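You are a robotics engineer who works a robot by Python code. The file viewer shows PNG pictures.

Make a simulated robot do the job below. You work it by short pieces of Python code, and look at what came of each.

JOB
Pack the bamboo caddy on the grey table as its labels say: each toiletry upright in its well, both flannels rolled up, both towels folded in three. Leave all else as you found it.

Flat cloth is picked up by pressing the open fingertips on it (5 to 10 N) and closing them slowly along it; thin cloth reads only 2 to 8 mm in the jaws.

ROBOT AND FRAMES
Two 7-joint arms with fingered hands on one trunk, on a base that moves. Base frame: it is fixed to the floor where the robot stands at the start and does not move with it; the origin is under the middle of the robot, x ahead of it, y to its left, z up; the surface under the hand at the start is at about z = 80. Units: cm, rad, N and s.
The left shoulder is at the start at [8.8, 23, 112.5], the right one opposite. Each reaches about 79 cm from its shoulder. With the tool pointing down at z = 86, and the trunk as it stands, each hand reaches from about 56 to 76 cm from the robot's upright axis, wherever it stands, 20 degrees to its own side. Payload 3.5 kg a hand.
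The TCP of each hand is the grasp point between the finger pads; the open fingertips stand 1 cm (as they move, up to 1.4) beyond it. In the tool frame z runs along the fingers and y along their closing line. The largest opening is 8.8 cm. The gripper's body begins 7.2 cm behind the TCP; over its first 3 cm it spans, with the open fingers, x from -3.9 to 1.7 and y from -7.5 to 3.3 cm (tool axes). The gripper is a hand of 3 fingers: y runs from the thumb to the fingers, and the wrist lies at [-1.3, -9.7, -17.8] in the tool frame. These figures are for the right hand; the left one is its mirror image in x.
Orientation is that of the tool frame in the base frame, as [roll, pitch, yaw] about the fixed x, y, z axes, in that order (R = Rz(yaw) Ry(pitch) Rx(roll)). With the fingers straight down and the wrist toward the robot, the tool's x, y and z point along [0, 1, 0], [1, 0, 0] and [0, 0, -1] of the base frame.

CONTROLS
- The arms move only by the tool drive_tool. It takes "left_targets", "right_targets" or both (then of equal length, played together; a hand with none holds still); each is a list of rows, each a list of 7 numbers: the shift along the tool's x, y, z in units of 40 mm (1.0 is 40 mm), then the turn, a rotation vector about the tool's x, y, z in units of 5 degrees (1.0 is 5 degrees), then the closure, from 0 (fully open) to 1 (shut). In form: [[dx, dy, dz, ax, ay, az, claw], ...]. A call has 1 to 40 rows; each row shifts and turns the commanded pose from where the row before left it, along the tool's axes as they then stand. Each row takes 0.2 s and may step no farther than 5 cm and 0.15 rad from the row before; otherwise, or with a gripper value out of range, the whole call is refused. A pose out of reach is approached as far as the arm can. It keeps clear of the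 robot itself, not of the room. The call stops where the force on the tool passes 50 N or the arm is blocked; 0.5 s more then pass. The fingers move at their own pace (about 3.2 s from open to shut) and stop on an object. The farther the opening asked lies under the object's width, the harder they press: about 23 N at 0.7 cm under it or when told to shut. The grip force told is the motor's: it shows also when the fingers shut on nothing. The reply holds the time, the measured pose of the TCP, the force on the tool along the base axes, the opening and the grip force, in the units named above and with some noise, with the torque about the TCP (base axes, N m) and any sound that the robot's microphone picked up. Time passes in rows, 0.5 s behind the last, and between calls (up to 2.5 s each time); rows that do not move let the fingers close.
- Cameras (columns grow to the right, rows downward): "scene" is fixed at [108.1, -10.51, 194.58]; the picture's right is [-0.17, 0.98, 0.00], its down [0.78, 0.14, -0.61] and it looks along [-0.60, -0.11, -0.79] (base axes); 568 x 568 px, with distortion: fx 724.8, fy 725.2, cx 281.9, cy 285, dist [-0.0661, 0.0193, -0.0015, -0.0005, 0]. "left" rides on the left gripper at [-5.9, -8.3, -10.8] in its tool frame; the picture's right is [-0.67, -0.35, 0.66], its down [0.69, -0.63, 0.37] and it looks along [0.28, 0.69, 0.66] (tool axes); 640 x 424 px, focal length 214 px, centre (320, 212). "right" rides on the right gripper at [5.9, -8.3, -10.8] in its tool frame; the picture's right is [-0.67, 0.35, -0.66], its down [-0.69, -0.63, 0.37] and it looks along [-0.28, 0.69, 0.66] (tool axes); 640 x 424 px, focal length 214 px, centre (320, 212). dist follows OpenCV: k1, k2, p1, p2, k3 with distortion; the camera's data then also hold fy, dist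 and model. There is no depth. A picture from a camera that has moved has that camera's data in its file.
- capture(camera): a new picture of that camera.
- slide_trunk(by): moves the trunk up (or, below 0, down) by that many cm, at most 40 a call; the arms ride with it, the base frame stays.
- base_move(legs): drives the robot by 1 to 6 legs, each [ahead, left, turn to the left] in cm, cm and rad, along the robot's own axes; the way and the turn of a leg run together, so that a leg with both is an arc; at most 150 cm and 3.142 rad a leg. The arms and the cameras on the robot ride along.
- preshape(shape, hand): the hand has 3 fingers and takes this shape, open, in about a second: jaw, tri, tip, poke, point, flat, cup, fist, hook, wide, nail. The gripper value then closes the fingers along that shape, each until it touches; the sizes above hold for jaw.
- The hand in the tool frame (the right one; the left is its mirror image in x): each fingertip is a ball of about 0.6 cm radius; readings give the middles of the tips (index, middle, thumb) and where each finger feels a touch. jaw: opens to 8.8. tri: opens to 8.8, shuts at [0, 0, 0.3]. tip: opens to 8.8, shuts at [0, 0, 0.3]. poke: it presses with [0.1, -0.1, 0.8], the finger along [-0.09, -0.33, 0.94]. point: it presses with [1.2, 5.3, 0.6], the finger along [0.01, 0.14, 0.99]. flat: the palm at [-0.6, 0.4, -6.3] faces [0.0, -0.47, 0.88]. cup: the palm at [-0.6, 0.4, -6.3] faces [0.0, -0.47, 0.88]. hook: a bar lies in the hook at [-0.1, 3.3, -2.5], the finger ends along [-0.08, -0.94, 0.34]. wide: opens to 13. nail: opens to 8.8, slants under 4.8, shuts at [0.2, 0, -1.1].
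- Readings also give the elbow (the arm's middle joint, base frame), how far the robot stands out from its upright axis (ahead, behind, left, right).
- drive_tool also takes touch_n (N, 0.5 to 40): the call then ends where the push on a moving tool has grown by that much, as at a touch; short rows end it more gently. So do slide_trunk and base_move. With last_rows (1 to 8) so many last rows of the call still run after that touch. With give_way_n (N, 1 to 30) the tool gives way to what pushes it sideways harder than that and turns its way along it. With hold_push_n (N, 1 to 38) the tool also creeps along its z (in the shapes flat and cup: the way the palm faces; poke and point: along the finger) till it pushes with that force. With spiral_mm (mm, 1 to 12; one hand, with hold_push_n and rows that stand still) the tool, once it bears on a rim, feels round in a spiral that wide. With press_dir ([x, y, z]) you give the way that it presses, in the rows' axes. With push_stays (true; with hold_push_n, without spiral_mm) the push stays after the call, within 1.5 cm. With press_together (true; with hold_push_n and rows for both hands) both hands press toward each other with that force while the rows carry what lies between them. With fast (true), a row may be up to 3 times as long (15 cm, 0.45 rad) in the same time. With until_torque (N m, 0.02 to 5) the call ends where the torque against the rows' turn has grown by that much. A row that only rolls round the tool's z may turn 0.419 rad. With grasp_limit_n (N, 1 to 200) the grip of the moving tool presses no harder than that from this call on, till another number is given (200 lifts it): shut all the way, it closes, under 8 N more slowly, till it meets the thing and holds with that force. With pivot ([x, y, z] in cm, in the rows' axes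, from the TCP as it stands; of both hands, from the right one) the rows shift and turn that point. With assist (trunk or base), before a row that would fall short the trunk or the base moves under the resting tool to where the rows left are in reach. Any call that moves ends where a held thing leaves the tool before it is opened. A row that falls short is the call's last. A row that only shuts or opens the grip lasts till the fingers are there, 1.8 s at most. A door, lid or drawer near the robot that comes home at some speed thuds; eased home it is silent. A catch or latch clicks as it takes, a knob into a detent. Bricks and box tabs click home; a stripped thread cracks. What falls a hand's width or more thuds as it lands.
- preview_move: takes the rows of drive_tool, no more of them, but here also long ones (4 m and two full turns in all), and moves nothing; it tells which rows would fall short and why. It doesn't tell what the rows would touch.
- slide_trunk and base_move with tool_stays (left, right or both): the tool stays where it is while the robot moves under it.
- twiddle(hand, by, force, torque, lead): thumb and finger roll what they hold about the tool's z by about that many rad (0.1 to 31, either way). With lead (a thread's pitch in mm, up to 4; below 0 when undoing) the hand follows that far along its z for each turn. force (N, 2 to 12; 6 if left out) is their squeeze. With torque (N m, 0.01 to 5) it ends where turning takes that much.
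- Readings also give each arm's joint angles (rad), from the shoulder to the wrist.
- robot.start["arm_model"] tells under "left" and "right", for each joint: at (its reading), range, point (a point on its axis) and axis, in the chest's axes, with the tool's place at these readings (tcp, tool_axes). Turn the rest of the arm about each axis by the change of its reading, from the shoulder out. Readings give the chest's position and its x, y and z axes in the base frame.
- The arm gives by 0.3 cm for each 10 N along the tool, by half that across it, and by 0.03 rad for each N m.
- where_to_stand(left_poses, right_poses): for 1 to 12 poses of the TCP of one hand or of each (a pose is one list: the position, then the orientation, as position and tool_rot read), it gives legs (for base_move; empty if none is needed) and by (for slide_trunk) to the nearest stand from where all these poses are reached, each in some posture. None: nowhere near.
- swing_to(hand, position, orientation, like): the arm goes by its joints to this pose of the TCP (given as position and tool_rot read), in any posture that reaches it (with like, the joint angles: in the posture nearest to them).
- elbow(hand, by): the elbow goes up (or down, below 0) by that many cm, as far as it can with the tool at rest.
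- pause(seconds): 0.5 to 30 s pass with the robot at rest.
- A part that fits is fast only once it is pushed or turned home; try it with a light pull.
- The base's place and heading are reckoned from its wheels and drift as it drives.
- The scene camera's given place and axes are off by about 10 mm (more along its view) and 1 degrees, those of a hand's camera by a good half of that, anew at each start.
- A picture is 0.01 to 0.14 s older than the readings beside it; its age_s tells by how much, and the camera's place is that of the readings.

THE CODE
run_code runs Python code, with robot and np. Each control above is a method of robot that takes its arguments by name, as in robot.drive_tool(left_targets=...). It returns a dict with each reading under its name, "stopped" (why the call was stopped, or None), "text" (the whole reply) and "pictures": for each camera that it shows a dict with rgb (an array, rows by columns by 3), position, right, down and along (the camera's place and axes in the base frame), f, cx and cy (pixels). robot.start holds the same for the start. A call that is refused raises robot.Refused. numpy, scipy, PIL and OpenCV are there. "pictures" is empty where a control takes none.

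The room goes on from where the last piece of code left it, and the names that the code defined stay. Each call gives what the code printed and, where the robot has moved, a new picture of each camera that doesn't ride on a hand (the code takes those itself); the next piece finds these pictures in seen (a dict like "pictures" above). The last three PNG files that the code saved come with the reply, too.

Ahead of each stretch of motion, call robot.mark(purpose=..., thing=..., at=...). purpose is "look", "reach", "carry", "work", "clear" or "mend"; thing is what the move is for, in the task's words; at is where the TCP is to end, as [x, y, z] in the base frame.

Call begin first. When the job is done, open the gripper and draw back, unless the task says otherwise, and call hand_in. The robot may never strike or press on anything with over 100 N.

Request:
begin()

```text
The code runs in /workdir/runs/start0.
t: 0.0
left_position: [48.14, 2.59, 121.78]
left_tool_rot: [3.142, 0.0, 1.573]
left_force: [0.0, 0.0, 0.0]
left_wrist_torque: [0.0, 0.0, 0.0]
left_finger_gap: 8.76
left_gripper_force: 0.1
left_shape: jaw
left_fingertips: [[-0.53, 4.88, 0.19], [0.91, 4.99, 0.3], [0.1, -4.95, 0.13]]
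left_joint angles: [2.395, 0.883, -1.323, 1.639, 2.302, -1.988, 1.948]
left_elbow: [30.7, 30.7, 132.0]
right_position: [34.91, -43.93, 118.18]
right_tool_rot: [-3.142, -0.003, 1.571]
right_force: [0.0, 0.0, 0.0]
right_wrist_torque: [0.0, 0.0, 0.0]
right_finger_gap: 8.76
right_gripper_force: 0.1
right_shape: jaw
right_fingertips: [[0.51, 4.91, 0.2], [-0.79, 5.0, 0.31], [0.03, -4.93, 0.13]]
right_joint angles: [-0.386, 1.672, 1.443, 1.911, 2.519, -2.149, 1.155]
right_elbow: [6.5, -53.6, 115.8]
trunk travel left (down, up): [-18.1, 27.3]
robot x, y, heading: [0.22, -0.07, 0.001]
stands out: [54.0, 23.0, 36.0, 60.0]
chest position: [3.21, -0.16, 110.16]
chest axes: [[0.9801, 0.0003, -0.1986], [0.0, 1.0, 0.0015], [0.1986, -0.0014, 0.9801]]
at 0 s; pictures: scene
```

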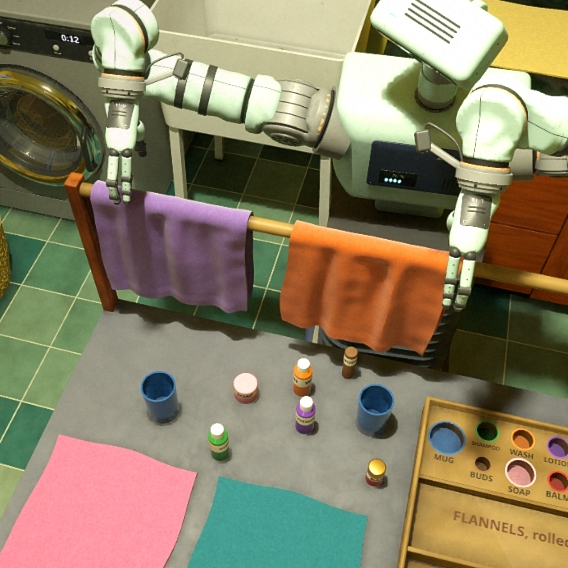

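```python
from PIL import Image
import cv2, json
print(robot.start.keys())
print({k:v for k,v in robot.start.items() if k not in ('pictures','text')})
def save(p,name,scale=1):
    im=Image.fromarray(np.asarray(p['rgb']).astype(np.uint8))
    if scale!=1: im=im.resize((int(im.width*scale),int(im.height*scale)),Image.LANCZOS)
    im.save(name)
P={}
for c in ['scene','left','right']:
    r=robot.capture(camera=c)
    P[c]=r['pictures'][c]
    print(c,{k:v for k,v in P[c].items() if k!='rgb'})
    save(P[c],c+'0.png',2)
```

```text
dict_keys(['stopped', 'text', 't', 'left_position', 'left_tool_rot', 'left_force', 'left_wrist_torque', 'left_finger_gap', 'left_gripper_force', 'left_shape', 'left_fingertips', 'left_joint angles', 'left_elbow', 'right_position', 'right_tool_rot', 'right_force', 'right_wrist_torque', 'right_finger_gap', 'right_gripper_force', 'right_shape', 'right_fingertips', 'right_joint angles', 'right_elbow', 'trunk travel left (down, up)', 'robot x, y, heading', 'stands out', 'chest position', 'chest axes', 'pictures', 'arm_model'])
{'stopped': None, 't': 0.0, 'left_position': [48.14, 2.59, 121.78], 'left_tool_rot': [3.142, 0.0, 1.573], 'left_force': [0.0, 0.0, 0.0], 'left_wrist_torque': [0.0, 0.0, 0.0], 'left_finger_gap': 8.76, 'left_gripper_force': 0.1, 'left_shape': 'jaw', 'left_fingertips': [[-0.53, 4.88, 0.19], [0.91, 4.99, 0.3], [0.1, -4.95, 0.13]], 'left_joint angles': [2.395, 0.883, -1.323, 1.639, 2.302, -1.988, 1.948], 'left_elbow': [30.7, 30.7, 132.0], 'right_position': [34.91, -43.93, 118.18], 'right_tool_rot': [-3.142, -0.003, 1.571], 'right_force': [0.0, 0.0, 0.0], 'right_wrist_torque': [0.0, 0.0, 0.0], 'right_finger_gap': 8.76, 'right_gripper_force': 0.1, 'right_shape': 'jaw', 'right_fingertips': [[0.51, 4.91, 0.2], [-0.79, 5.0, 0.31], [0.03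, -4.93, 0.13]], 'right_joint angles': [-0.386, 1.672, 1.443, 1.911, 2.519, -2.149, 1.155], 'right_elbow': [6.5, -53.6, 115.8], 'trunk travel left (down, up)': [-18.1, 27.3], 'robot x, y, heading': [0.22, -0.07, 0.001], 'stands out': [54.0, 23.0, 36.0, 60.0], 'chest position': [3.21, -0.16, 110.16], 'chest axes': [[0.9801, 0.0003, -0.1986], [0.0, 1.0, 0.0015], [0.1986, -0.0014, 0.9801]], 'arm_model': {'left': {'at': [2.39512, 0.88226, -1.32296, 1.63921, 2.30226, -1.98793, 1.94796], 'range': [[-1.15192, 2.96706], [-0.40143, 2.56563], [-2.56563, 2.56563], [0.03491, 2.51327], [-2.86234, 2.86234], [-2.86234, 2.86234], [-3.00197, 3.00197]], 'point': [[3.69, 17.46, 0.05], [5.04, 23.18, 3.35], [10.15, 26.3, 10.11], [22.58, 30.87, 26.76], [25.55, 22.9, 31.21], [28.3, 4.25, 35.94], [32.43, 4.24, 32.31]], 'axis': [[0.0005, -0.9558, -0.2942], [-0.7359, -0.1995, 0.6471], [-0.5653, -0.3451, -0.7493], [0.8048, -0.0316, -0.5927], [-0.1418, 0.9594, -0.2437], [-0.9078, 0.3176, -0.2738], [-0.75, 0.0013, 0.6615]], 'slides': [False, False, False, False, False, False, False], 'tcp': [41.37, 2.95, 20.47], 'tool_axes': [[-0.0007, 1.0, -0.0027], [0.9796, 0.0012, 0.2009], [0.2009, -0.0025, -0.9796]]}, 'right': {'at': [-0.38537, 1.67255, 1.44269, 1.91044, 2.51834, -2.14815, 1.15471], 'range': [[-1.15192, 2.96706], [-0.40143, 2.56563], [-2.56563, 2.56563], [0.03491, 2.51327], [-2.86234, 2.86234], [-2.86234, 2.86234], [-3.00197, 3.00197]], 'point': [[3.68, -17.14, 0.1], [2.93, -23.84, 0.25], [2.26, -32.78, 1.3], [2.08, -53.47, 6.28], [6.72, -52.51, 14.62], [16.02, -44.88, 29.88], [20.15, -44.87, 26.25]], 'axis': [[-0.0011, -0.9549, 0.2969], [-0.9276, 0.1118, 0.3564], [-0.0746, -0.9904, 0.1165], [-0.8733, 0.1213, 0.4719], [0.4788, 0.3927, 0.7852], [0.899, -0.3496, 0.2636], [0.7505, 0.0011, -0.6609]],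 'slides': [False, False, False, False, False, False, False], 'tcp': [29.1, -43.58, 14.42], 'tool_axes': [[-0.0007, 1.0, 0.0009], [0.9795, 0.0005, 0.2017], [0.2017, 0.001, -0.9795]]}}}
scene {'position': array([108.1 , -10.51, 194.58]), 'right': array([-0.1729,  0.9849,  0.    ]), 'down': array([ 0.7795,  0.1368, -0.6113]), 'along': array([-0.6021, -0.1057, -0.7914]), 'f': 724.8, 'cx': 281.9, 'cy': 285.0, 'fy': 725.2, 'dist': array([-0.0661,  0.0193, -0.0015, -0.0005,  0.    ]), 'model': 'radial', 'age_s': 0.097}
left {'position': array([ 39.72,  -3.31, 132.58]), 'right': array([-0.3478, -0.6709, -0.655 ]), 'down': array([-0.6302,  0.6845, -0.3665]), 'along': array([ 0.6942,  0.2853, -0.6609]), 'f': 213.5, 'cx': 320.0, 'cy': 212.0, 'age_s': 0.111}
right {'position': array([ 26.59, -37.99, 129.07]), 'right': array([ 0.3481, -0.6715,  0.6542]), 'down': array([-0.6288, -0.6848, -0.3682]), 'along': array([ 0.6953, -0.2831, -0.6606]), 'f': 213.5, 'cx': 320.0, 'cy': 212.0, 'age_s': 0.106}
at 0 s; pictures: scene0.png, left0.png, right0.png
```

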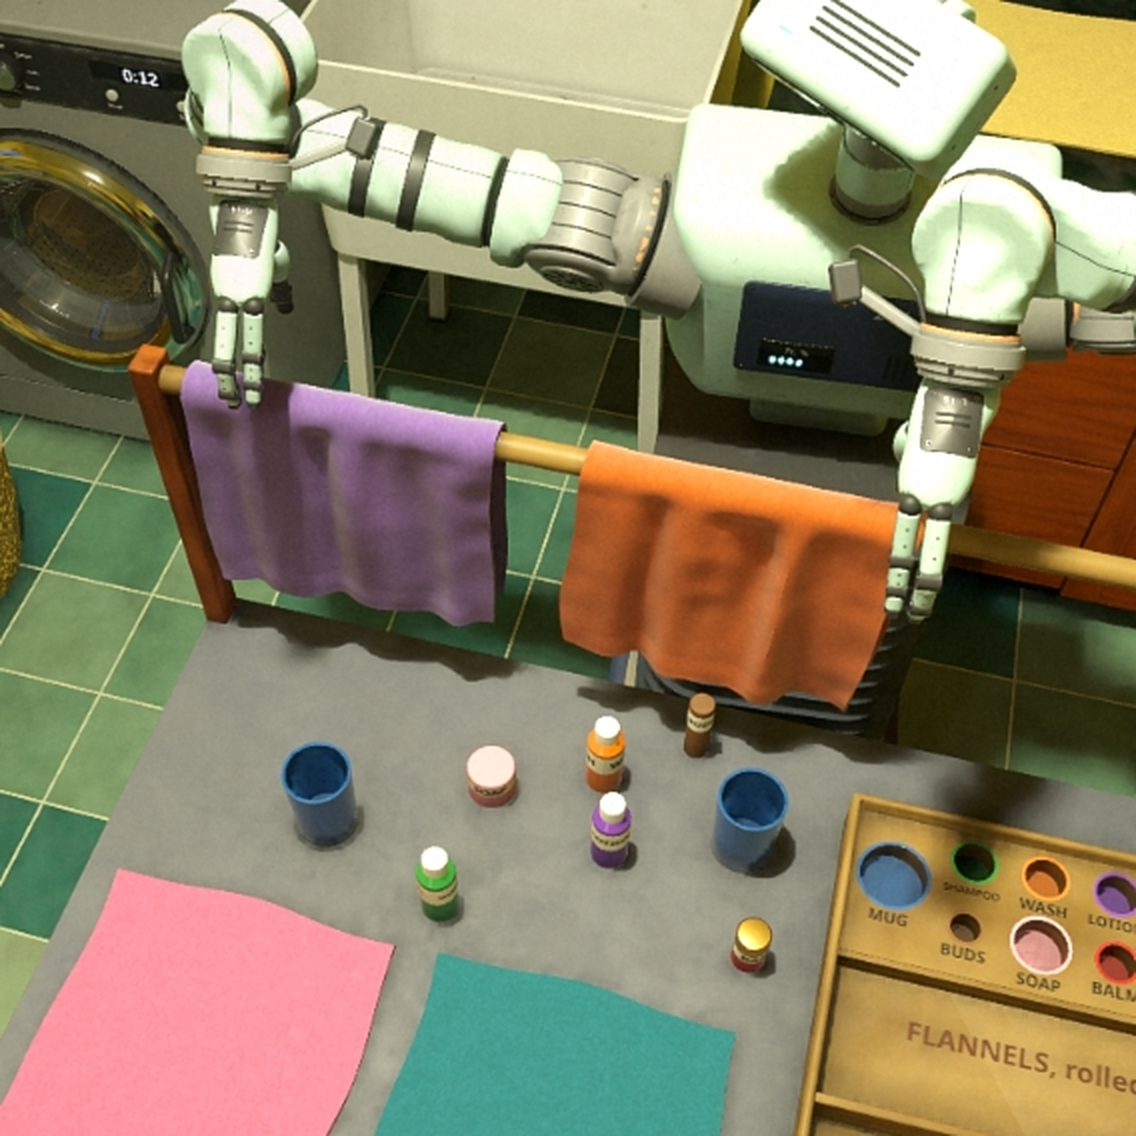

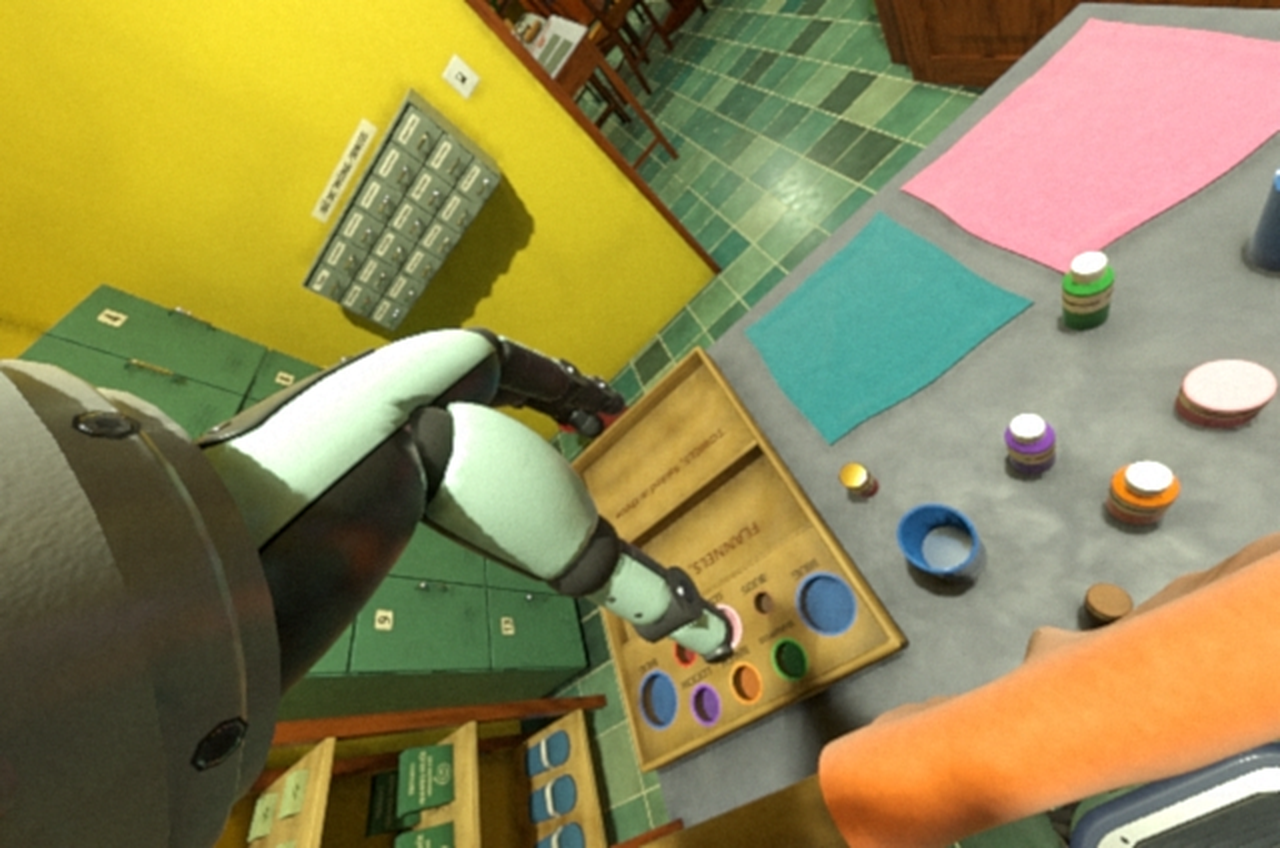

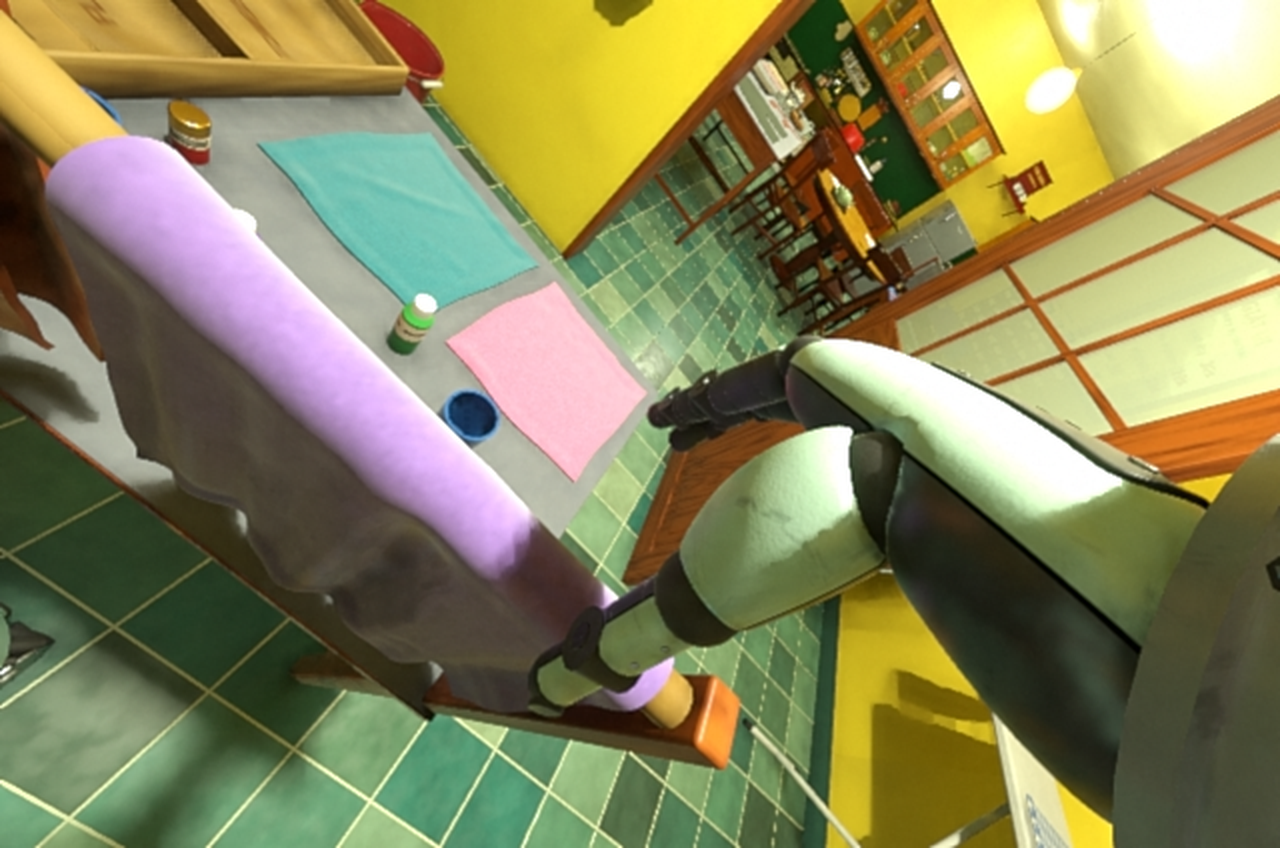

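```python
from scipy.spatial.transform import Rotation as Rot
np.set_printoptions(precision=2,suppress=True,linewidth=160)
def ray(p,u,v):
    fx=p['f'];fy=p.get('fy',fx)
    if 'dist' in p and p['dist'] is not None:
        K=np.array([[fx,0,p['cx']],[0,fy,p['cy']],[0,0,1.]])
        x,y=cv2.undistortPoints(np.array([[[u,v]]],float),K,np.array(p['dist'],float))[0,0]
    else: x=(u-p['cx'])/fx;y=(v-p['cy'])/fy
    d=x*np.array(p['right'])+y*np.array(p['down'])+np.array(p['along'])
    return np.array(p['position'],float),d/np.linalg.norm(d)
def onz(p,u,v,z=80):
    o,d=ray(p,u,v);return o+d*(z-o[2])/d[2]
def proj(p,X):
    X=np.atleast_2d(X)-np.array(p['position'])
    c=np.stack([X@p['right'],X@p['down'],X@p['along']],1)
    x=c[:,0]/c[:,2];y=c[:,1]/c[:,2]
    fx=p['f'];fy=p.get('fy',fx)
    if 'dist' in p and p['dist'] is not None:
        k1,k2,p1,p2,k3=p['dist'];r2=x*x+y*y
        rad=1+k1*r2+k2*r2**2+k3*r2**3
        x,y=x*rad+2*p1*x*y+p2*(r2+2*x*x), y*rad+p1*(r2+2*y*y)+2*p2*x*y
    return np.stack([x*fx+p['cx'],y*fy+p['cy']],1)
def tri(*obs):
    A=np.zeros((3,3));b=np.zeros(3);rs=[]
    for p,u,v in obs:
        o,d=ray(p,u,v);M=np.eye(3)-np.outer(d,d);A+=M;b+=M@o;rs.append((o,d))
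    X=np.linalg.solve(A,b)
    return X,[round(float(np.linalg.norm(np.cross(X-o,d))),2) for o,d in rs]
S,L,R=P['scene'],P['left'],P['right']
h=lambda p,u,v:(p,u/2-.25,v/2-.25)
print('pink near-right',tri(h(S,118,870),h(R,575,480)))
print('pink near-left',tri(h(S,393,944),h(R,447,343),h(L,1070,275)))
print('teal near-right',tri(h(S,438,954),h(L,1033,303)))
print('teal near-left',tri(h(S,735,1032),h(L,831,443),h(R,259,145)))
print('teal far-right',tri(h(L,880,212),h(R,538,265)))
print('teal far-left',tri(h(L,746,332),h(R,430,133)))
print('pink far-left',tri(h(L,901,188),h(R,555,282)))
print('pink far-right',tri(h(L,1090,18),h(R,646,392)))
print('green cap',tri(h(S,434,858),h(L,1089,263),h(R,425,303)))
print('purple cap',tri(h(S,613,803),h(L,1027,425)))
print('orange cap',tri(h(S,607,727),h(L,1151,474)))
print('buds top',tri(h(S,702,704),h(L,1108,601)))
print('balm top',tri(h(S,753,933),h(L,853,475),h(R,189,114)))
print('soap top',tri(h(S,491,767),h(L,1227,387)))
print('mug1 top',tri(h(S,752,797),h(L,938,540)))
print('mug2 top',tri(h(S,317,772),h(R,471,416)))
print('caddy corner',tri(h(S,856,796),h(L,905,645)))
print('mug well',tri(h(S,894,875),h(L,826,603)))
print('shampoo well',tri(h(S,975,861),h(L,790,659)))
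print('wash well',tri(h(S,1046,878),h(L,746,683)))
print('lotion well',tri(h(S,1117,894),h(L,706,704)))
print('buds well',tri(h(S,964,927),h(L,764,602)))
print('post top',tri(h(S,149,358),h(R,718,722)))
```

```text
pink near-right (array([ 60.53, -55.93,  80.91]), [1.83, 1.83])
pink near-left (array([ 63.06, -30.92,  81.46]), [1.85, 1.5, 1.09])
teal near-right (array([ 63.76, -27.68,  81.82]), [1.27, 1.27])
teal near-left (array([65.27, -2.89, 82.07]), [1.37, 1.07, 1.55])
teal far-right (array([ 87.43, -28.73,  81.48]), [1.04, 1.04])
teal far-left (array([88.69, -4.98, 82.47]), [0.9, 0.9])
pink far-left (array([ 87.68, -32.49,  81.55]), [1.11, 1.11])
pink far-right (array([ 85.7 , -56.99,  81.25]), [1.21, 1.21])
green cap (array([ 58.78, -27.88,  89.82]), [1.79, 1.15, 1.5])
purple cap (array([ 52.15, -15.24,  90.73]), [1.21, 1.21])
orange cap (array([ 45.22, -16.86,  90.65]), [1.21, 1.21])
buds top (array([40.99, -9.19, 90.08]), [1.27, 1.27])
balm top (array([58.65, -2.46, 86.55]), [1.5, 1.11, 1.48])
soap top (array([ 47.77, -26.39,  85.03]), [1.39, 1.39])
mug1 top (array([49.34, -4.3 , 90.71]), [1.09, 1.09])
mug2 top (array([ 52.05, -39.63,  89.11]), [1.58, 1.58])
caddy corner (array([45.35,  4.14, 86.74]), [0.68, 0.68])
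mug well (array([51.65,  7.82, 85.9 ]), [0.75, 0.75])
shampoo well (array([49.41, 14.17, 86.26]), [0.59, 0.59])
wash well (array([49.9 , 19.92, 86.1 ]), [0.49, 0.49])
lotion well (array([50.41, 25.57, 86.06]), [0.37, 0.37])
buds well (array([55.24, 13.52, 85.83]), [0.66, 0.66])
post top (array([ 32.6 , -56.25, 114.08]), [1.18, 1.18])
at 0 s; pictures: none, as the robot has not moved
```

```python
from PIL import ImageDraw
def ortho(p,xr,yr,z,res,grid=10):
    # image: up = +x, left = +y
    xs=np.arange(xr[1],xr[0],-res);ys=np.arange(yr[1],yr[0],-res)
    X,Y=np.meshgrid(xs,ys,indexing='ij')
    Pw=np.stack([X.ravel(),Y.ravel(),np.full(X.size,z)],1)
    uv=proj(p,Pw);dep=(Pw-p['position'])@p['along']
    c=(Pw-p['position']);rr=np.hypot(c@p['right'],c@p['down'])/np.maximum(dep,1e-6)
    uv[(dep<=0)|((rr>0.8)&('dist' in p))]=-10
    m=uv.reshape(X.shape+(2,)).astype(np.float32)
    im=cv2.remap(np.asarray(p['rgb']).astype(np.uint8),m[...,0],m[...,1],cv2.INTER_CUBIC)
    im=Image.fromarray(im)
    if grid:
        d=ImageDraw.Draw(im,'RGBA')
        for x in np.arange(np.ceil(xr[0]/grid)*grid,xr[1],grid):
            r=(xr[1]-x)/res;d.line([(0,r),(im.width,r)],fill=(255,255,255,70));d.text((2,r),'%g'%x,fill=(255,255,255,255))
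        for y in np.arange(np.ceil(yr[0]/grid)*grid,yr[1],grid):
            c=(yr[1]-y)/res;d.line([(c,0),(c,im.height)],fill=(255,255,255,70));d.text((c+2,2),'%g'%y,fill=(255,255,255,255))
    return im
ortho(L,(-100,350),(-250,250),0,0.5,50).save('a.png')
ortho(R,(-100,350),(-250,250),0,0.5,50).save('b.png')
ortho(S,(-100,350),(-250,250),0,0.5,50).save('c.png')
```

```text
at 0 s; pictures: a.png, b.png, c.png
```

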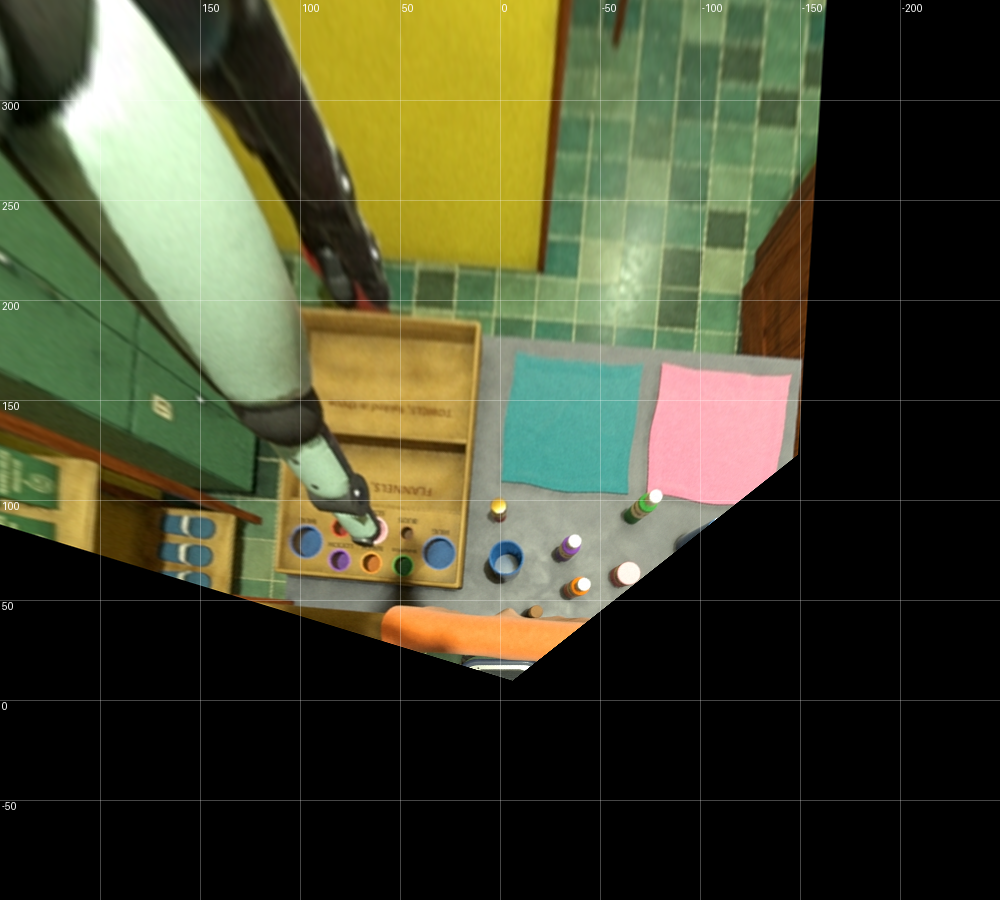

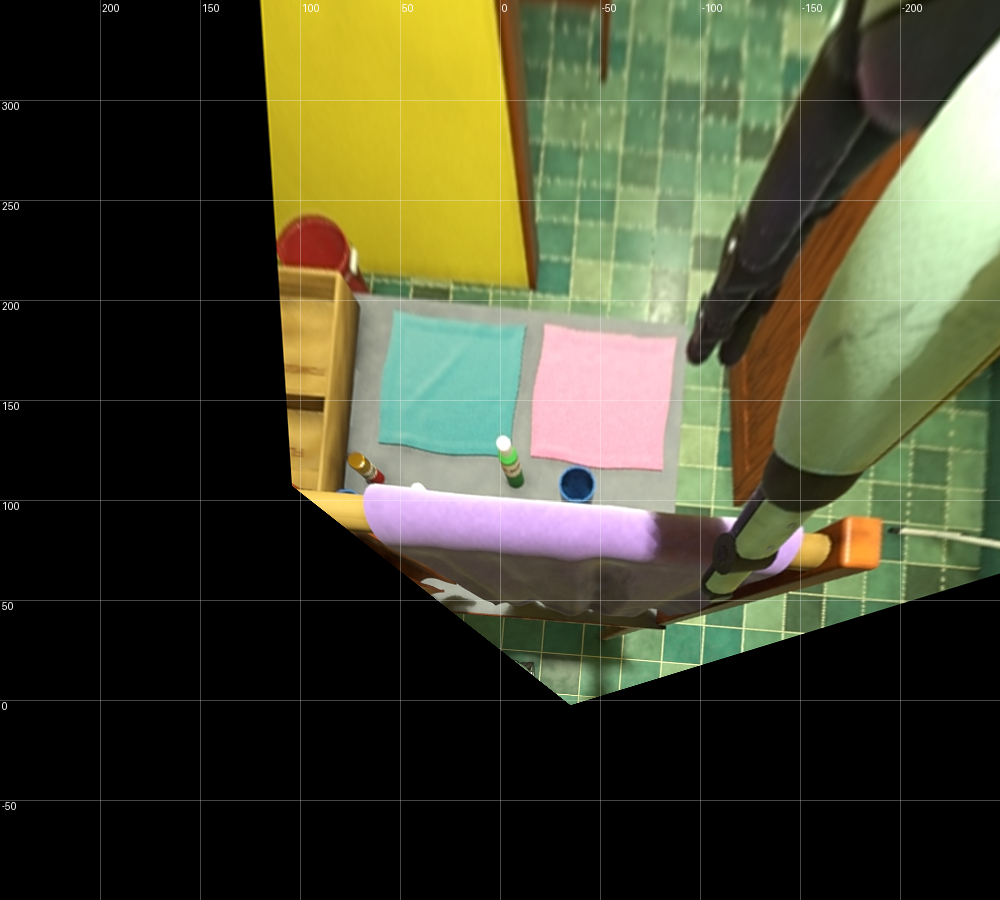

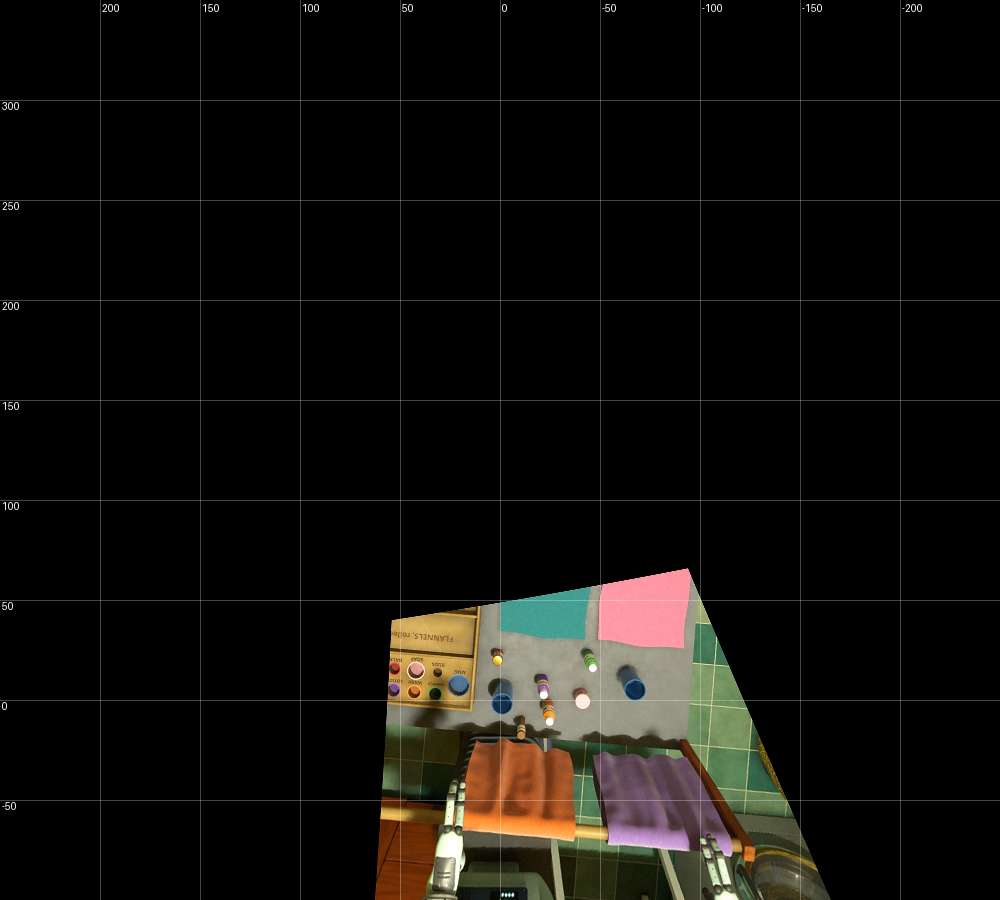

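```python
import time
AM=robot.start['arm_model']
def skew(a): return np.array([[0,-a[2],a[1]],[a[2],0,-a[0]],[-a[1],a[0],0]])
ARM={}
for s in ['left','right']:
    m=AM[s];ax=np.array(m['axis']);ax/=np.linalg.norm(ax,axis=1)[:,None]
    Rt=np.array(m['tool_axes']).T;U,_,Vt=np.linalg.svd(Rt);Rt=U@Vt
    ARM[s]=dict(q0=np.array(m['at']),rng=np.array(m['range']),pt=np.array(m['point']),ax=ax,tcp=np.array(m['tcp']),R=Rt,K=[skew(a) for a in ax])
def fk(s,q,full=False):
    a=ARM[s];Rr=np.eye(3);t=np.zeros(3);pts=[];axs=[]
    for i in range(7):
        pts.append(Rr@a['pt'][i]+t);axs.append(Rr@a['ax'][i])
        th=q[i]-a['q0'][i];K=a['K'][i];Ri=np.eye(3)+np.sin(th)*K+(1-np.cos(th))*K@K
        t=t+Rr@(a['pt'][i]-Ri@a['pt'][i]);Rr=Rr@Ri
    p=Rr@a['tcp']+t;Rt=Rr@a['R']
    return (p,Rt,np.array(pts),np.array(axs)) if full else (p,Rt)
def chest(st): 
    C=np.array(st['chest axes']).T;U,_,Vt=np.linalg.svd(C);return np.array(st['chest position']),U@Vt
st=robot.start
cp,cR=chest(st)
for s in ['left','right']:
    p,Rt,pts,axs=fk(s,np.array(st[s+'_joint angles']),True)
    print(s,cp+cR@p,Rot.from_matrix(cR@Rt).as_euler('xyz'));print(pts@cR.T+cp)
    print('j7 axis in tool',Rt.T@axs[6],'wrist in tool',(pts[5]-p)@Rt,(pts[6]-p)@Rt)
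    print('lens',np.linalg.norm(pts[3]-pts[1]),np.linalg.norm(pts[5]-pts[3]))
print(fk('right',np.zeros(7),True))
print([m for m in dir(robot) if not m.startswith('_')])
```

```text
left [ 47.84   2.81 122.03] [3.14 0.   1.57]
[[  6.84  17.3  109.5 ]
 [  8.81  23.02 112.48]
 [ 15.16  26.13 118.09]
 [ 30.65  30.7  131.95]
 [ 34.45  22.73 135.71]
 [ 38.1    4.08 139.78]
 [ 41.43   4.08 135.4 ]]
j7 axis in tool [ 0.  -0.6 -0.8] wrist in tool [  1.27  -9.69 -17.78] [  1.26  -6.38 -13.4 ]
lens 30.245922069029184 28.733520472085562
right [ 34.57 -43.76 118.42] [ 3.14 -0.    1.57]
[[  6.84 -17.3  109.5 ]
 [  6.13 -24.   109.79]
 [  5.68 -32.94 110.93]
 [  6.48 -53.64 115.81]
 [ 12.69 -52.69 123.06]
 [ 24.84 -45.08 136.18]
 [ 28.16 -45.07 131.8 ]]
j7 axis in tool [-0.   0.6  0.8] wrist in tool [ -1.28  -9.69 -17.78] [ -1.27  -6.38 -13.39]
lens 30.249302361263428 28.724061631283522
(array([  0.95, -22.72, -78.62]), array([[ 0. ,  0.8, -0.6],
       [ 1. , -0. , -0. ],
       [-0. , -0.6, -0.8]]), array([[  3.68, -17.14,   0.1 ],
       [  3.68, -23.88,   0.11],
       [  3.71, -23.9 ,  -8.91],
       [  6.65, -23.92, -29.99],
       [  3.79, -23.93, -39.15],
       [  3.85, -23.96, -58.58],
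       [  3.87, -23.97, -64.07]]), array([[-0.  , -0.95,  0.3 ],
       [-1.  ,  0.  , -0.  ],
       [ 0.  , -0.  , -1.  ],
       [-0.  , -1.  ,  0.  ],
       [ 0.  , -0.  , -1.  ],
       [ 0.  , -0.87, -0.5 ],
       [ 0.  , -0.  , -1.  ]]))
['Refused', 'start']
at 0 s; pictures: none, as the robot has not moved
```

```python
def Rof(e): return Rot.from_euler('xyz',e).as_matrix()
def eul(Rm): return Rot.from_matrix(Rm).as_euler('xyz')
def row_between(p0,R0,p1,R1,c):
    d=R0.T@(np.array(p1)-np.array(p0))/4.0
    a=Rot.from_matrix(R0.T@R1).as_rotvec()/np.radians(5)
    return [float(v) for v in (*d,*a,c)]
R0=Rof(st['right_tool_rot']);p0=np.array(st['right_position'])
Rd=Rof([np.pi,0,np.pi/2])
pts=[[60,-20,100],[60,-20,81],[50,-20,81],[42,-20,81],[35,-20,81],[28,-20,81]]
rows=[];pp,RR=p0,R0
for q in pts: rows.append(row_between(pp,RR,q,Rd,0));pp,RR=q,Rd
r=robot.preview_move(right_targets=rows);print(r['text'])
for x in [30,40,50,60,70,75,80,85]:
    r=robot.where_to_stand(right_poses=[[x,-20,81,np.pi,0,np.pi/2]]);print(x,r['text'])
```

```text
right hand would fall short: row 5, 6 (row 5: joint 4 at its end (1 is at the shoulder); short by 3.4 cm and 0.0 rad; the last pose is in reach with the trunk moved by 10.0 cm; with assist the robot looks for a place from which the rows are in reach)
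right fingertips at the last pose, as now bent (base frame): [[32.8, -19.4, 81.0], [32.9, -20.8, 80.9], [22.9, -19.9, 81.1]]
30 legs: []
by: 10.0
40 legs: []
by: 0.0
50 legs: []
by: 0.0
60 legs: []
by: 0.0
70 legs: [[7.5, 0.0, 0.0]]
by: -10.0
75 legs: [[7.5, 0.0, 0.0]]
by: -10.0
80 legs: [[15.0, 0.0, 0.0]]
by: -10.0
85 legs: [[15.0, 0.0, 0.0], [0.0, 0.0, 0.262]]
by: -10.0
at 0 s; pictures: scene
```

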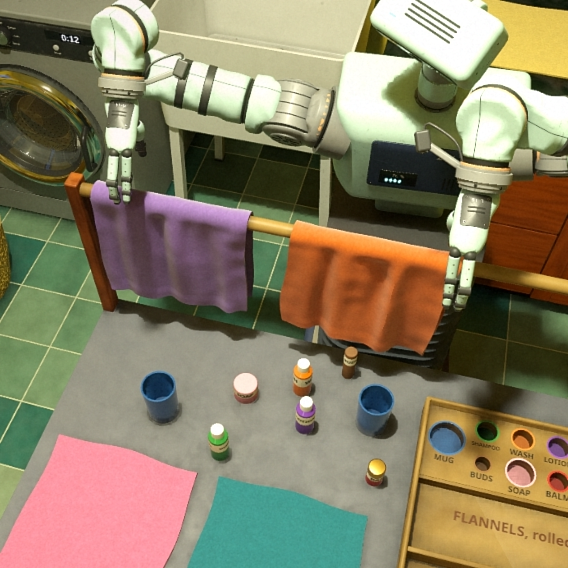

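```python
def crop(p,box,scale,name=None,step=None,marks=None):
    im=Image.fromarray(np.asarray(p['rgb']).astype(np.uint8)).crop(box)
    im=im.resize((int(im.width*scale),int(im.height*scale)),Image.BICUBIC)
    d=ImageDraw.Draw(im,'RGBA')
    if step:
        for u in range((box[0]//step+1)*step,box[2],step):
            x=(u+.5-box[0])*scale;d.line([(x,0),(x,8)],fill=(255,255,0,255));d.text((x+2,8),str(u),fill=(255,255,0,255))
        for v in range((box[1]//step+1)*step,box[3],step):
            y=(v+.5-box[1])*scale;d.line([(0,y),(8,y)],fill=(255,255,0,255));d.text((10,y-4),str(v),fill=(255,255,0,255))
    if marks is not None:
        for u,v in marks:
            x=(u+.5-box[0])*scale;y=(v+.5-box[1])*scale;d.ellipse([x-1.5,y-1.5,x+1.5,y+1.5],fill=(255,0,0,255))
    if name: im.save(name)
    return im
def avgcap(c,n=6):
    ps=[robot.capture(camera=c)['pictures'][c] for i in range(n)]
    p=dict(ps[-1]);p['rgb']=np.mean([q['rgb'].astype(float) for q in ps],0).round().astype(np.uint8);return p
S0=avgcap('scene');L0=avgcap('left');R0p=avgcap('right')
crop(S0,(130,335,410,500),4.5,'a.png',20)
crop(S0,(390,385,568,568),6,'b.png',20)
crop(L0,(270,160,470,424),4.5,'c.png',20)
```

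```text
at 0 s; pictures: a.png, b.png, c.png
```

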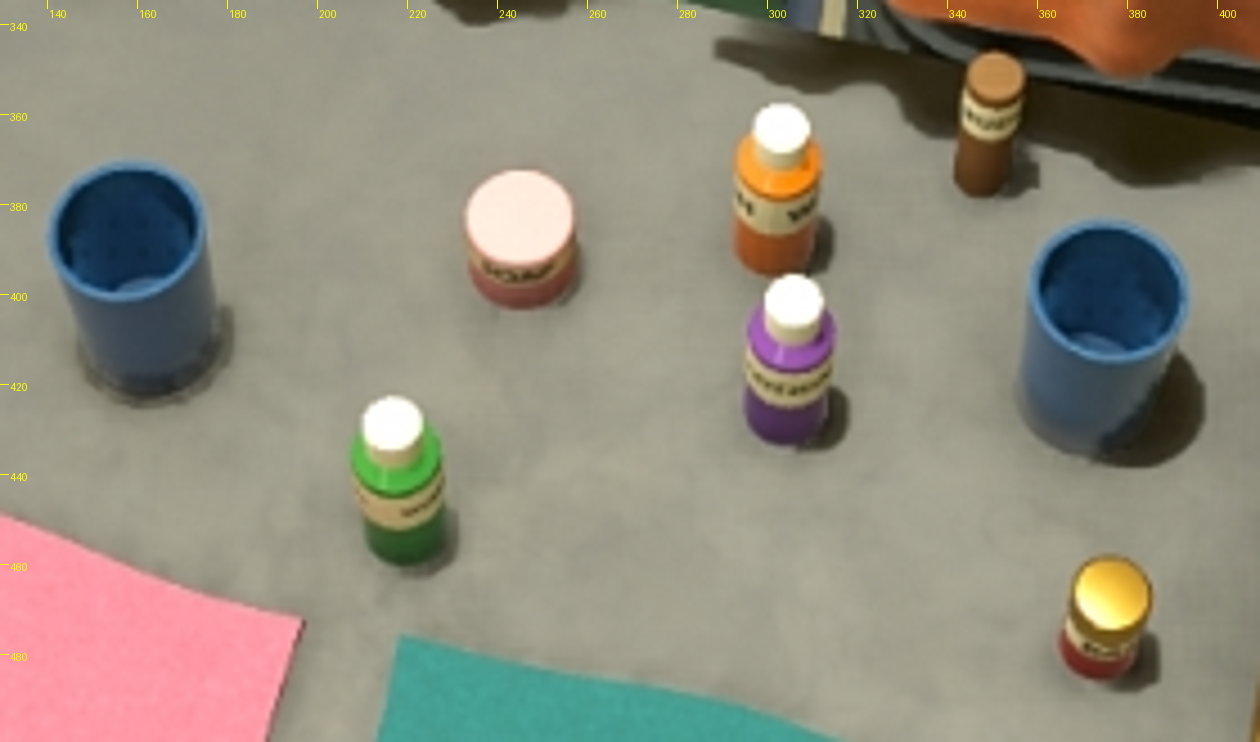

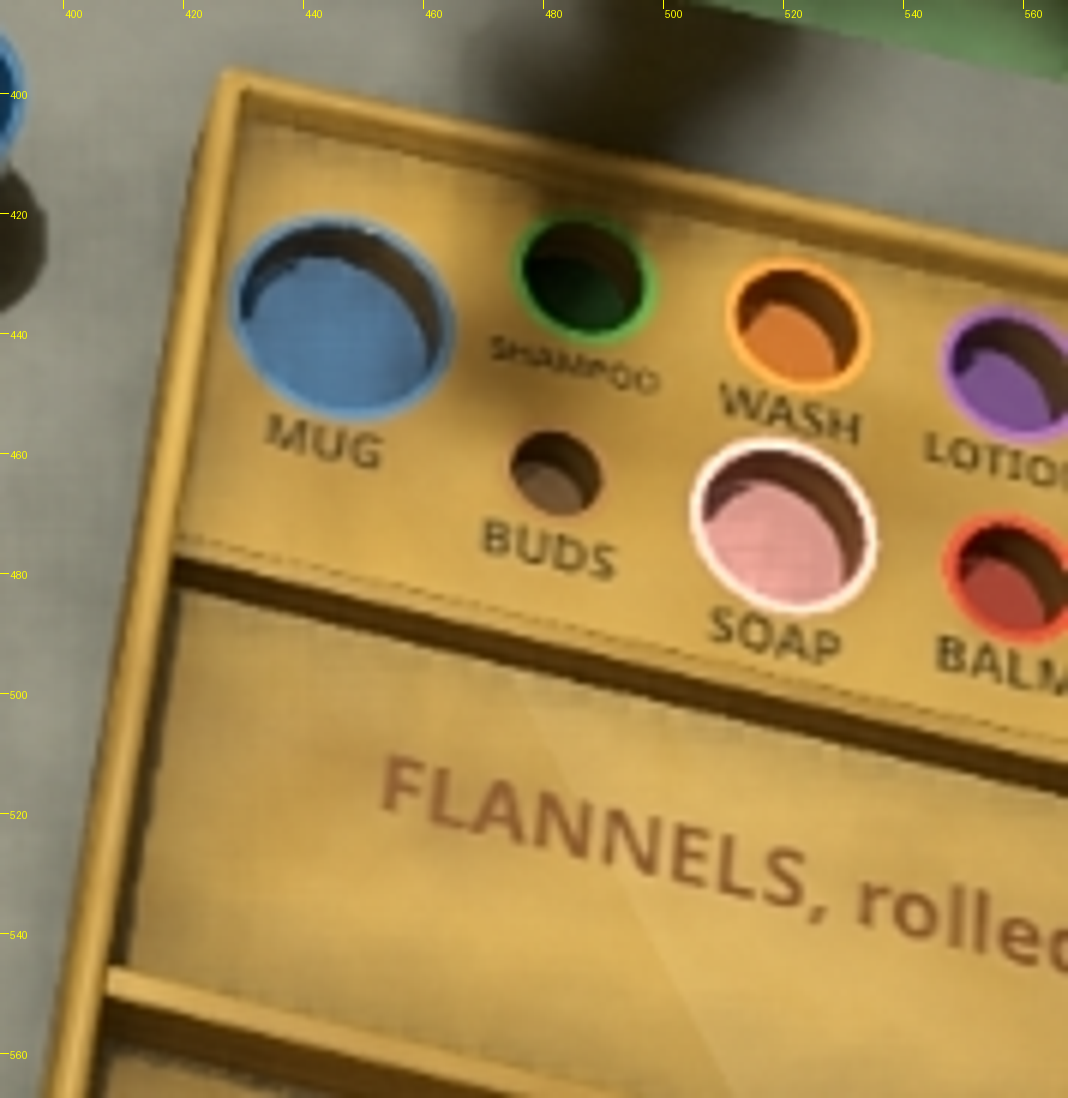

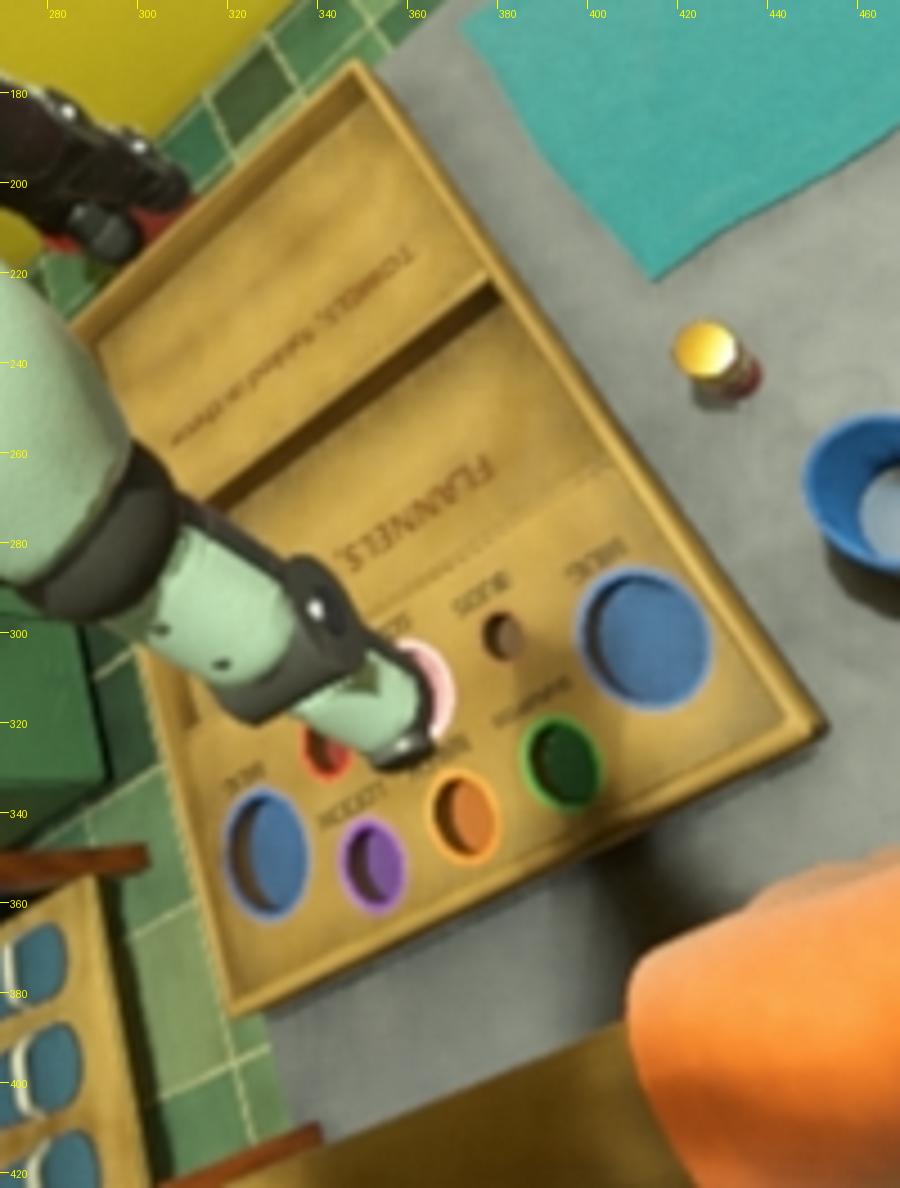

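```python
LOG=[]   # pictures with readings
ST=dict(robot.start)
def upd(r):
    global ST
    for k,v in r.items():
        if k not in('pictures','text'): ST[k]=v
    return r
def brief(r=None):
    r=r or ST
    ks=['stopped','t']+[s+'_'+k for s in('left','right') for k in('position','tool_rot','force','finger_gap','gripper_force','elbow')]+['robot x, y, heading','trunk travel left (down, up)']
    print('; '.join('%s=%s'%(k,r.get(k)) for k in ks if k in r))
def snap(c,tag,n=4):
    p=avgcap(c,n);p['cam']=c;p['tag']=tag;p['st']=dict(ST);LOG.append(p);PIC[tag]=p;return p
PIC={}
for p,c,t in[(S0,'scene','S0'),(L0,'left','L0'),(R0p,'right','R0')]:
    p['cam']=c;p['tag']=t;p['st']=dict(ST);LOG.append(p);PIC[t]=p
robot.mark(purpose='reach',thing='front side of the grey table',at=[70,-20,105])
r=upd(robot.slide_trunk(by=15));print(r['text'])
r=upd(robot.base_move(legs=[[5,20,0.8]]));print(r['text'])
save(snap('left','L1'),'a.png',2);save(snap('right','R1'),'b.png',2);snap('scene','S1');
```

```text
t: 2.4
left_position: [48.23, 2.59, 136.64]
left_tool_rot: [3.138, -0.005, 1.571]
left_force: [-1.3, -1.0, 1.7]
left_wrist_torque: [0.22, -0.01, 0.25]
left_finger_gap: 8.76
left_gripper_force: 0.0
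left_shape: jaw
left_fingertips: [[-0.53, 4.88, 0.19], [0.91, 4.99, 0.3], [0.1, -4.95, 0.13]]
left_joint angles: [2.276, 0.805, -1.485, 1.492, 2.225, -1.759, 1.723]
left_elbow: [25.7, 29.2, 148.7]
right_position: [35.0, -43.98, 133.11]
right_tool_rot: [-3.142, -0.005, 1.571]
right_force: [-0.3, 0.7, 1.4]
right_wrist_torque: [-0.18, 0.2, -0.06]
right_finger_gap: 8.76
right_gripper_force: 0.2
right_shape: jaw
right_fingertips: [[0.51, 4.91, 0.2], [-0.79, 5.0, 0.31], [0.03, -4.93, 0.13]]
right_joint angles: [-0.202, 1.773, 0.965, 1.831, 2.382, -1.937, 1.012]
right_elbow: [3.7, -53.1, 133.6]
trunk travel left (down, up): [-33.1, 12.3]
robot x, y, heading: [0.22, -0.07, 0.001]
stands out: [55.0, 23.0, 36.0, 60.0]
chest position: [-1.51, -0.19, 125.62]
chest axes: [[0.999, 0.0001, -0.0438], [0.0, 1.0, 0.0015], [0.0438, -0.0015, 0.999]]
t: 5.5
left_position: [27.9, 56.59, 136.72]
left_tool_rot: [-3.14, 0.003, 2.391]
left_force: [0.5, -1.3, 0.4]
left_wrist_torque: [0.17, 0.06, 0.17]
left_finger_gap: 8.76
left_gripper_force: 0.0
left_shape: jaw
left_fingertips: [[-0.53, 4.88, 0.19], [0.91, 4.99, 0.3], [0.1, -4.95, 0.13]]
left_joint angles: [2.276, 0.806, -1.484, 1.489, 2.232, -1.761, 1.721]
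left_elbow: [-6.8, 58.2, 148.7]
right_position: [52.88, 15.19, 133.25]
right_tool_rot: [3.14, -0.003, 2.393]
right_force: [-0.3, -0.3, -0.2]
right_wrist_torque: [-0.08, -0.08, 0.08]
right_finger_gap: 8.76
right_gripper_force: 0.0
right_shape: jaw
right_fingertips: [[0.51, 4.91, 0.2], [-0.79, 5.0, 0.31], [0.03, -4.93, 0.13]]
right_joint angles: [-0.201, 1.773, 0.969, 1.831, 2.386, -1.941, 1.016]
right_elbow: [38.4, -14.0, 133.6]
trunk travel left (down, up): [-33.1, 12.3]
robot x, y, heading: [-3.12, 19.44, 0.823]
stands out: [55.0, 25.0, 36.0, 60.0]
chest position: [-3.98, 18.36, 125.62]
chest axes: [[0.6812, 0.7308, -0.0438], [-0.7315, 0.6819, 0.0005], [0.0303, 0.0317, 0.999]]
at 5 s; pictures: scene, a.png, b.png
```

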